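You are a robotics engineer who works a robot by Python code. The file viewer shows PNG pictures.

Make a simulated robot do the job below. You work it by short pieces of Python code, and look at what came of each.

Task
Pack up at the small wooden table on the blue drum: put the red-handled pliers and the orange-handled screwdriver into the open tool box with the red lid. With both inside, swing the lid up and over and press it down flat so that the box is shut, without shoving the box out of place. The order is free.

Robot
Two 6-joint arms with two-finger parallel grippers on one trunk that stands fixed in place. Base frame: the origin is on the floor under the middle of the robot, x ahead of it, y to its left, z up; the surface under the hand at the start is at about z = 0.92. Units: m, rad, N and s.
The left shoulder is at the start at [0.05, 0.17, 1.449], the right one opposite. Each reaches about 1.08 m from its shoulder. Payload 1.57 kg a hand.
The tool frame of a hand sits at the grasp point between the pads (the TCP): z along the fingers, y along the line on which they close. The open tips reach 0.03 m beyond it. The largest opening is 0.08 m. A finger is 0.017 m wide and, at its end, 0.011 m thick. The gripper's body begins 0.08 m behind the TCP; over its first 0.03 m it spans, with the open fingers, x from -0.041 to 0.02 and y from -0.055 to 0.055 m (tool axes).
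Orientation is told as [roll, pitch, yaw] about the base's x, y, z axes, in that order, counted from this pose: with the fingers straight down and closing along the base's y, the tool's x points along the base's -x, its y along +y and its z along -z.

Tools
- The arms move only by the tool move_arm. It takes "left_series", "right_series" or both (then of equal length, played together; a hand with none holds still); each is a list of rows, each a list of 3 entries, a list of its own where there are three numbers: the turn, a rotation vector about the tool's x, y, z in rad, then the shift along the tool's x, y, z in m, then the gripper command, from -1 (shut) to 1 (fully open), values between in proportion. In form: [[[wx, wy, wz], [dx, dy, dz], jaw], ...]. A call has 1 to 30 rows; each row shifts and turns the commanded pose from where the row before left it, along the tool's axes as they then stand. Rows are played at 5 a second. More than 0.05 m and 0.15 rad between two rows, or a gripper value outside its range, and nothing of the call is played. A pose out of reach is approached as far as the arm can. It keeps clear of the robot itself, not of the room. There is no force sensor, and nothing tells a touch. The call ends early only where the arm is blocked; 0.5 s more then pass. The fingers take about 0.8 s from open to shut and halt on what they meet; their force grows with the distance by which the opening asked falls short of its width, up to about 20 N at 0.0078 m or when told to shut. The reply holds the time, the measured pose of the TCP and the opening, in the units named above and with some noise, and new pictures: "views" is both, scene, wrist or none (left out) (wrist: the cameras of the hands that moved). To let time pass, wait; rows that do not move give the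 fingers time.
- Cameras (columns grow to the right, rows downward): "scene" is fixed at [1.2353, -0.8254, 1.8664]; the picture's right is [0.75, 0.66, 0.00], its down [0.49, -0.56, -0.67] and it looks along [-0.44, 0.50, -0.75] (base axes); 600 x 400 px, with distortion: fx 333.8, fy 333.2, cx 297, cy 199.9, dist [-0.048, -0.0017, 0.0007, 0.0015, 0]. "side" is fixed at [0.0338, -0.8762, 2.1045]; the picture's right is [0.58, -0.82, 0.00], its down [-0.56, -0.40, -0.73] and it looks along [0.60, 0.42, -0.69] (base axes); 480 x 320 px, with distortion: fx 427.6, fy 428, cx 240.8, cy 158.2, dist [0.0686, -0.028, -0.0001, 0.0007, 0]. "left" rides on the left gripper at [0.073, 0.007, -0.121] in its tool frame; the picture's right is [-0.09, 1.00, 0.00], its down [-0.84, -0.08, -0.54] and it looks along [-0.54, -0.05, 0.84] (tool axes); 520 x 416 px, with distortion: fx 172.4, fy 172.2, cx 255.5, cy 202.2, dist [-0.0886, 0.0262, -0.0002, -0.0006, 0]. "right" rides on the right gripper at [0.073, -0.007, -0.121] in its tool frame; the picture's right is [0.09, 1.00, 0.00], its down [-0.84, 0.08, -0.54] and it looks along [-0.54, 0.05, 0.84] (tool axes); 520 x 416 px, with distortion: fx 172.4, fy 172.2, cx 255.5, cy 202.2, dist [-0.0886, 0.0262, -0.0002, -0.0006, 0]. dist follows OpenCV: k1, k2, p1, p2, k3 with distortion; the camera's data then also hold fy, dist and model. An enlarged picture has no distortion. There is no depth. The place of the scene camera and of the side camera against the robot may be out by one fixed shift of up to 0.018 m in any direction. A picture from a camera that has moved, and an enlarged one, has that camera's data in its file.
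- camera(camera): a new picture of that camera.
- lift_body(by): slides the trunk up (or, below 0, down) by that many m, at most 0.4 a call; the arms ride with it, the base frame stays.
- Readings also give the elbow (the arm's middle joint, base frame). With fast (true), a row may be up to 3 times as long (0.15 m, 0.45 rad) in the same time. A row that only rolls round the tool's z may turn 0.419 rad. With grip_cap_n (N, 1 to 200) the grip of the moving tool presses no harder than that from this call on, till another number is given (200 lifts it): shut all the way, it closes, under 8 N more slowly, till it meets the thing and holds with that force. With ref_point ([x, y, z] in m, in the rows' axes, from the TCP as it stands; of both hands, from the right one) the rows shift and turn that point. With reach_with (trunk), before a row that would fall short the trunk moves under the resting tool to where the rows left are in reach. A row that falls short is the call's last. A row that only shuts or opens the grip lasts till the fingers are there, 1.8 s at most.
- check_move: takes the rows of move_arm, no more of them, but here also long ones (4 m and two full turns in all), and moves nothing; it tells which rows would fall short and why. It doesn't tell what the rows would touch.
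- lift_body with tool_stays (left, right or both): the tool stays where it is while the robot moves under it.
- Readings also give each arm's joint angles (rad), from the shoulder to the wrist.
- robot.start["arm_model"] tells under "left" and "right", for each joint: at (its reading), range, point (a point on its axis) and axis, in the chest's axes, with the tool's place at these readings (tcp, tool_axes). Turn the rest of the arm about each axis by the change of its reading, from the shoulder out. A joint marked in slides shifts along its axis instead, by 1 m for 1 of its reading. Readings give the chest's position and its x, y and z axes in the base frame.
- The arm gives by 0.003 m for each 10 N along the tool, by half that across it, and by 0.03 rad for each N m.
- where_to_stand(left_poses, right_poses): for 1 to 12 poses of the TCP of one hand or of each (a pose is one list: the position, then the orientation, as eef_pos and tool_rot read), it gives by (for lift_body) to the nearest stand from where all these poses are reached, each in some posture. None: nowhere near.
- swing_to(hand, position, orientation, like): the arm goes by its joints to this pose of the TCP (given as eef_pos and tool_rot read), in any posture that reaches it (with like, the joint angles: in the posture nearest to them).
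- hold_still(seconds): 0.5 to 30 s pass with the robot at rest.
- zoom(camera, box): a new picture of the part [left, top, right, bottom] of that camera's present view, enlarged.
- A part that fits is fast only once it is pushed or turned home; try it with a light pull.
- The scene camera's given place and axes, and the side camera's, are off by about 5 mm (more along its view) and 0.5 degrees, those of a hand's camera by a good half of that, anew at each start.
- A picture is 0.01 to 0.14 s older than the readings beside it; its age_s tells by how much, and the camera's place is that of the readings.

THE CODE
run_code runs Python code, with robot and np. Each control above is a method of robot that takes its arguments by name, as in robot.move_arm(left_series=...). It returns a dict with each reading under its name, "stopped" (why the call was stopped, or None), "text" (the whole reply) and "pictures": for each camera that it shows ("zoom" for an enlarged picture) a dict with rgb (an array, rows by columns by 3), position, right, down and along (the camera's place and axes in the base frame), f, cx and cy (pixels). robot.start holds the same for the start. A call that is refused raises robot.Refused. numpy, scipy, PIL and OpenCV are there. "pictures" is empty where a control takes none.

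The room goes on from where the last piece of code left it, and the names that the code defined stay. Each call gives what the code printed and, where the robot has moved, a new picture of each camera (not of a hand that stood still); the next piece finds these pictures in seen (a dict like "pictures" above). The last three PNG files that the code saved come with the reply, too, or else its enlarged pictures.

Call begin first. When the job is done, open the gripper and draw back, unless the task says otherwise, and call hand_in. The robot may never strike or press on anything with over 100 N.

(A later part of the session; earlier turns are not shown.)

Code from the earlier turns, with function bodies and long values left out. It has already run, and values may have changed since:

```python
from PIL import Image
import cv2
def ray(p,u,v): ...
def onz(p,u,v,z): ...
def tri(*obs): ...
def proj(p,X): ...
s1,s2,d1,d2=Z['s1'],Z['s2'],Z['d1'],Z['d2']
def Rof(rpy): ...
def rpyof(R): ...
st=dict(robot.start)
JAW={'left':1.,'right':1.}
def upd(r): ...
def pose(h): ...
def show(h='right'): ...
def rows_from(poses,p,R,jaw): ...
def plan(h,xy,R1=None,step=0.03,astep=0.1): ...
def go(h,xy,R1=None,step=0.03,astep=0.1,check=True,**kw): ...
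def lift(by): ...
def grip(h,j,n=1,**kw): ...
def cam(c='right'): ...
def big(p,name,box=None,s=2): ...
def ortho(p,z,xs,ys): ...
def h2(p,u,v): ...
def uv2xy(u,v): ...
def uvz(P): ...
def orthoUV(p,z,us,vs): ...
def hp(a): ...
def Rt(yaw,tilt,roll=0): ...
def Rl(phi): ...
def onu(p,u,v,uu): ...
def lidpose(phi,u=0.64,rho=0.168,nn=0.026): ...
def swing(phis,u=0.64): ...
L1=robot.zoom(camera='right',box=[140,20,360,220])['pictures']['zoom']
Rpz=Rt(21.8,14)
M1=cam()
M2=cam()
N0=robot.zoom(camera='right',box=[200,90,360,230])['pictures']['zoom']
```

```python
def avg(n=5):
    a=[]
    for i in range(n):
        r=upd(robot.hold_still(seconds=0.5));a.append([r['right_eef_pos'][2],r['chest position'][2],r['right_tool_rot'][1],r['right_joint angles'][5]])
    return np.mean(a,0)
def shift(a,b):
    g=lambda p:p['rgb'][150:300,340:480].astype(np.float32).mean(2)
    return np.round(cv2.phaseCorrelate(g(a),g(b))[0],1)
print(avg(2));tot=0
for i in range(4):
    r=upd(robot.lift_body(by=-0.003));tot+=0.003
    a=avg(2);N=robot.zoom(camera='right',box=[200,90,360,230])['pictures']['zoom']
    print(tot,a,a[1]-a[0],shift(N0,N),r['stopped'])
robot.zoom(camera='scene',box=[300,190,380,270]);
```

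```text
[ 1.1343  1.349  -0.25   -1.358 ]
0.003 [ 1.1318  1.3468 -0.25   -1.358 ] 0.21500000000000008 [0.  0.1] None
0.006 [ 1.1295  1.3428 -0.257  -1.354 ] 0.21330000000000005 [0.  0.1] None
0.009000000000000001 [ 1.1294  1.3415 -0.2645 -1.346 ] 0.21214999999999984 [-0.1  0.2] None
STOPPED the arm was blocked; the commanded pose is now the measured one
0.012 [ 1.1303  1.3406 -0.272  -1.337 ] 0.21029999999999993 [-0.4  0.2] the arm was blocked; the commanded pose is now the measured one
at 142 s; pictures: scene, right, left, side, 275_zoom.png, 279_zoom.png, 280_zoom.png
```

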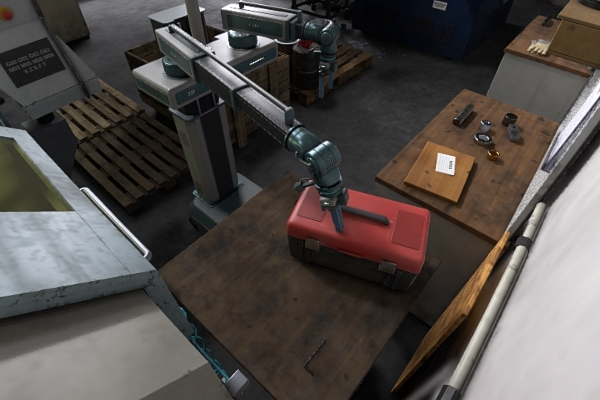

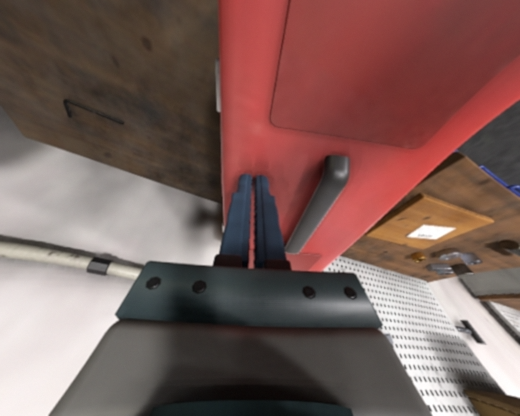

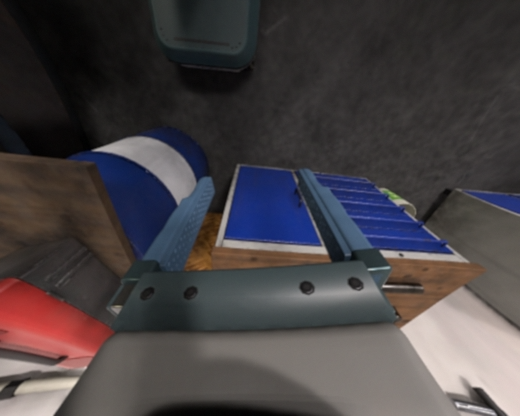

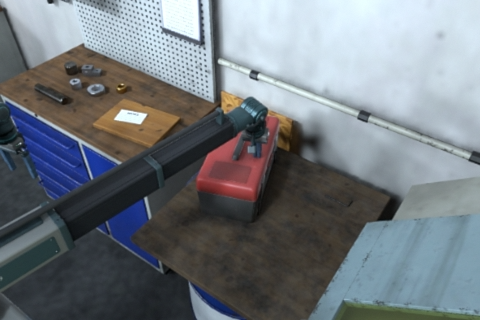

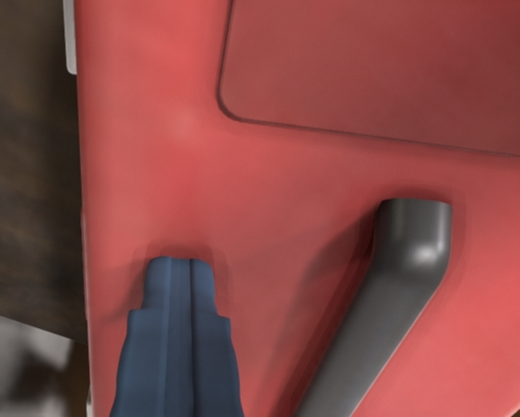

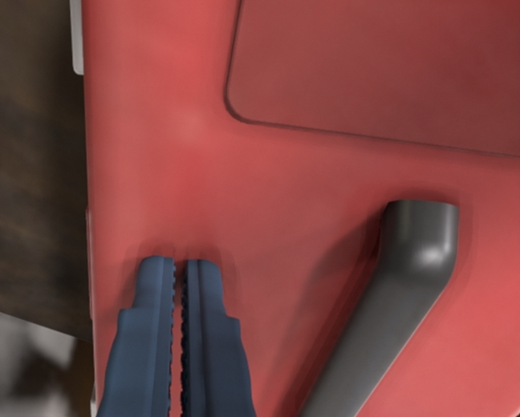

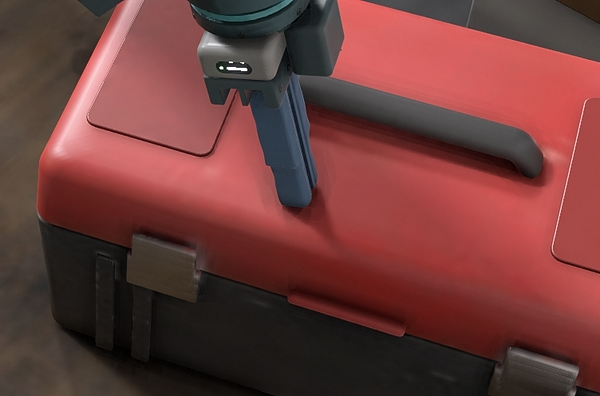

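```python
show()
lift(0.02)
lift(0.08)
JAW['right']=1.
go('right',uv2xy(0.46,-0.62),Rt(0,0))
robot.hold_still(seconds=2)
O1=robot.zoom(camera='scene',box=[260,110,470,310])['pictures']['zoom']
O2=robot.zoom(camera='scene',box=[275,165,445,305])['pictures']['zoom']
O3=cam('right')
Image.fromarray(np.vstack([s1['rgb'],O1['rgb']])).save('a.png')
Image.fromarray(np.clip(O2['rgb'].astype(float)*1.6,0,255).astype(np.uint8)).resize((1200,792),Image.LANCZOS).save('b.png')
O4=robot.zoom(camera='side',box=[175,150,285,230])['pictures']['zoom']
Image.fromarray(O4['rgb']).save('c.png')
```

```text
right t 142.4 [0.9471, -0.3163, 1.1303] [-0.015, -0.272, 0.378] w 0.0031 q [0.195, 0.0, 0.229, 0.23, 0.136, -1.337, -0.588] chest [-0.0031, 0.0015, 1.3406]
right t 143.4 [0.9495, -0.316, 1.1457] [-0.012, -0.266, 0.38] w 0.0 q [0.192, 0.0, 0.229, 0.23, 0.134, -1.342, -0.586] chest [0.0023, 0.0007, 1.3589]
right t 144.6 [0.9493, -0.316, 1.2274] [-0.012, -0.267, 0.38] w 0.0 q [0.194, 0.0, 0.229, 0.23, 0.134, -1.34, -0.586] chest [0.0016, 0.0008, 1.4409]
right t 147.1 [0.6597, -0.4027, 1.2183] [0.007, -0.001, -0.004] w 0.0795 q [0.368, 0.0, 0.124, 0.126, 0.005, -1.571, -0.367] chest [0.0014, 0.0008, 1.4398]
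at 149 s; pictures: scene, right, left, side, a.png, b.png, c.png
```

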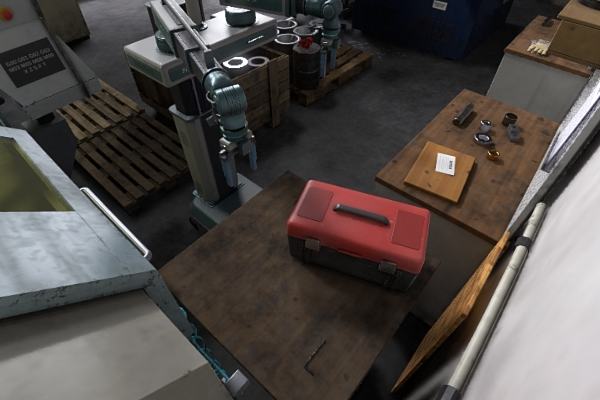

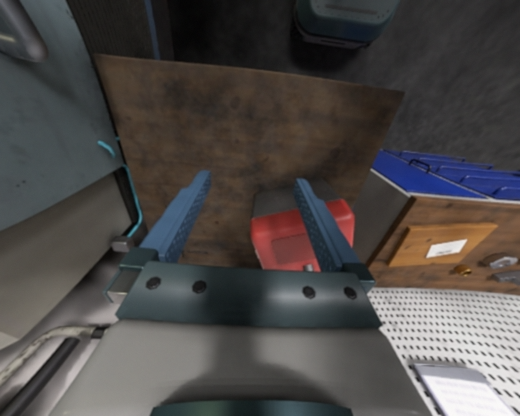

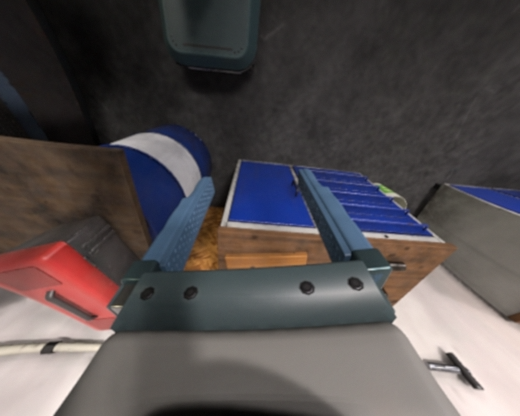

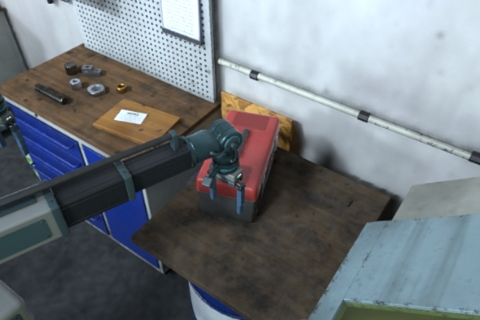

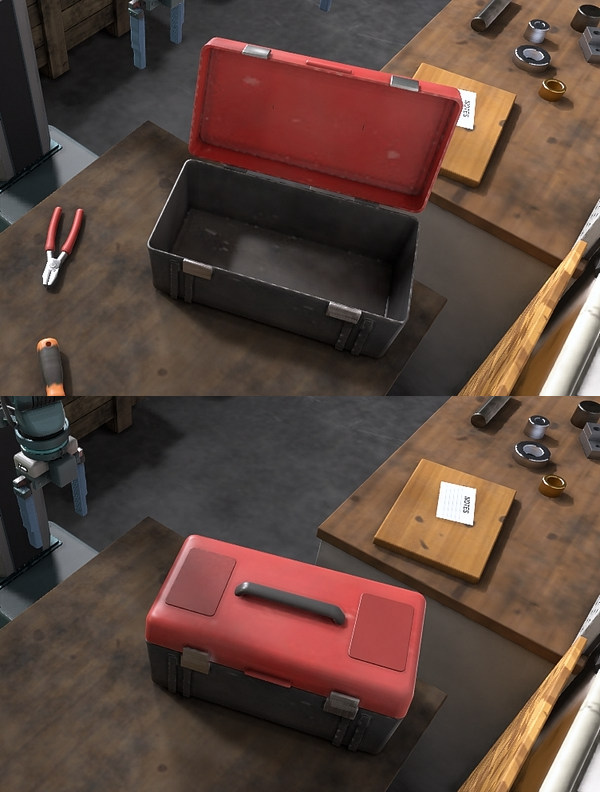

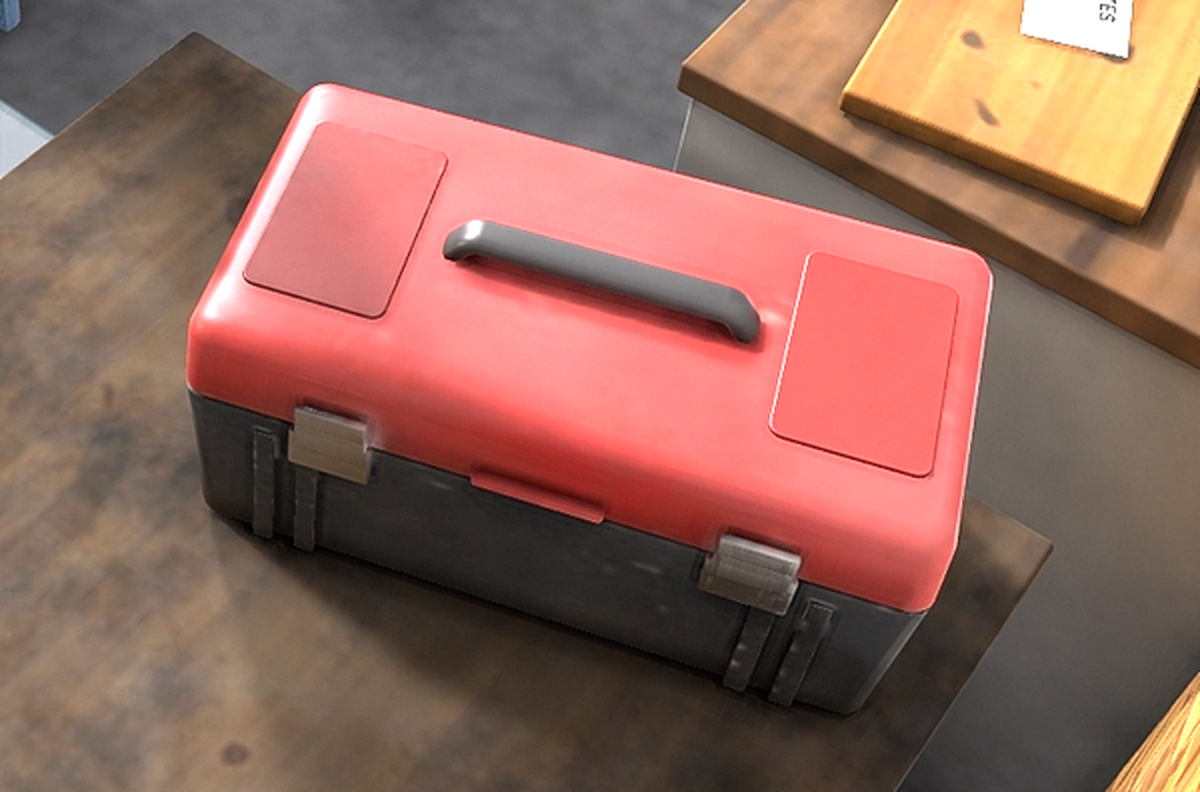

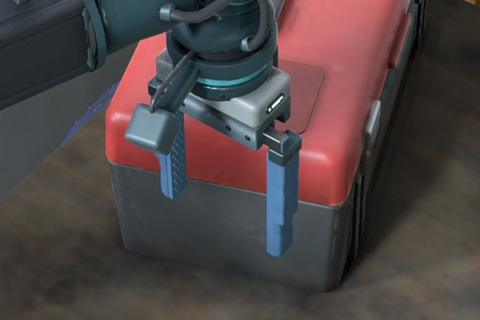

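Request:
hand_in()

```text
Handed in.
```

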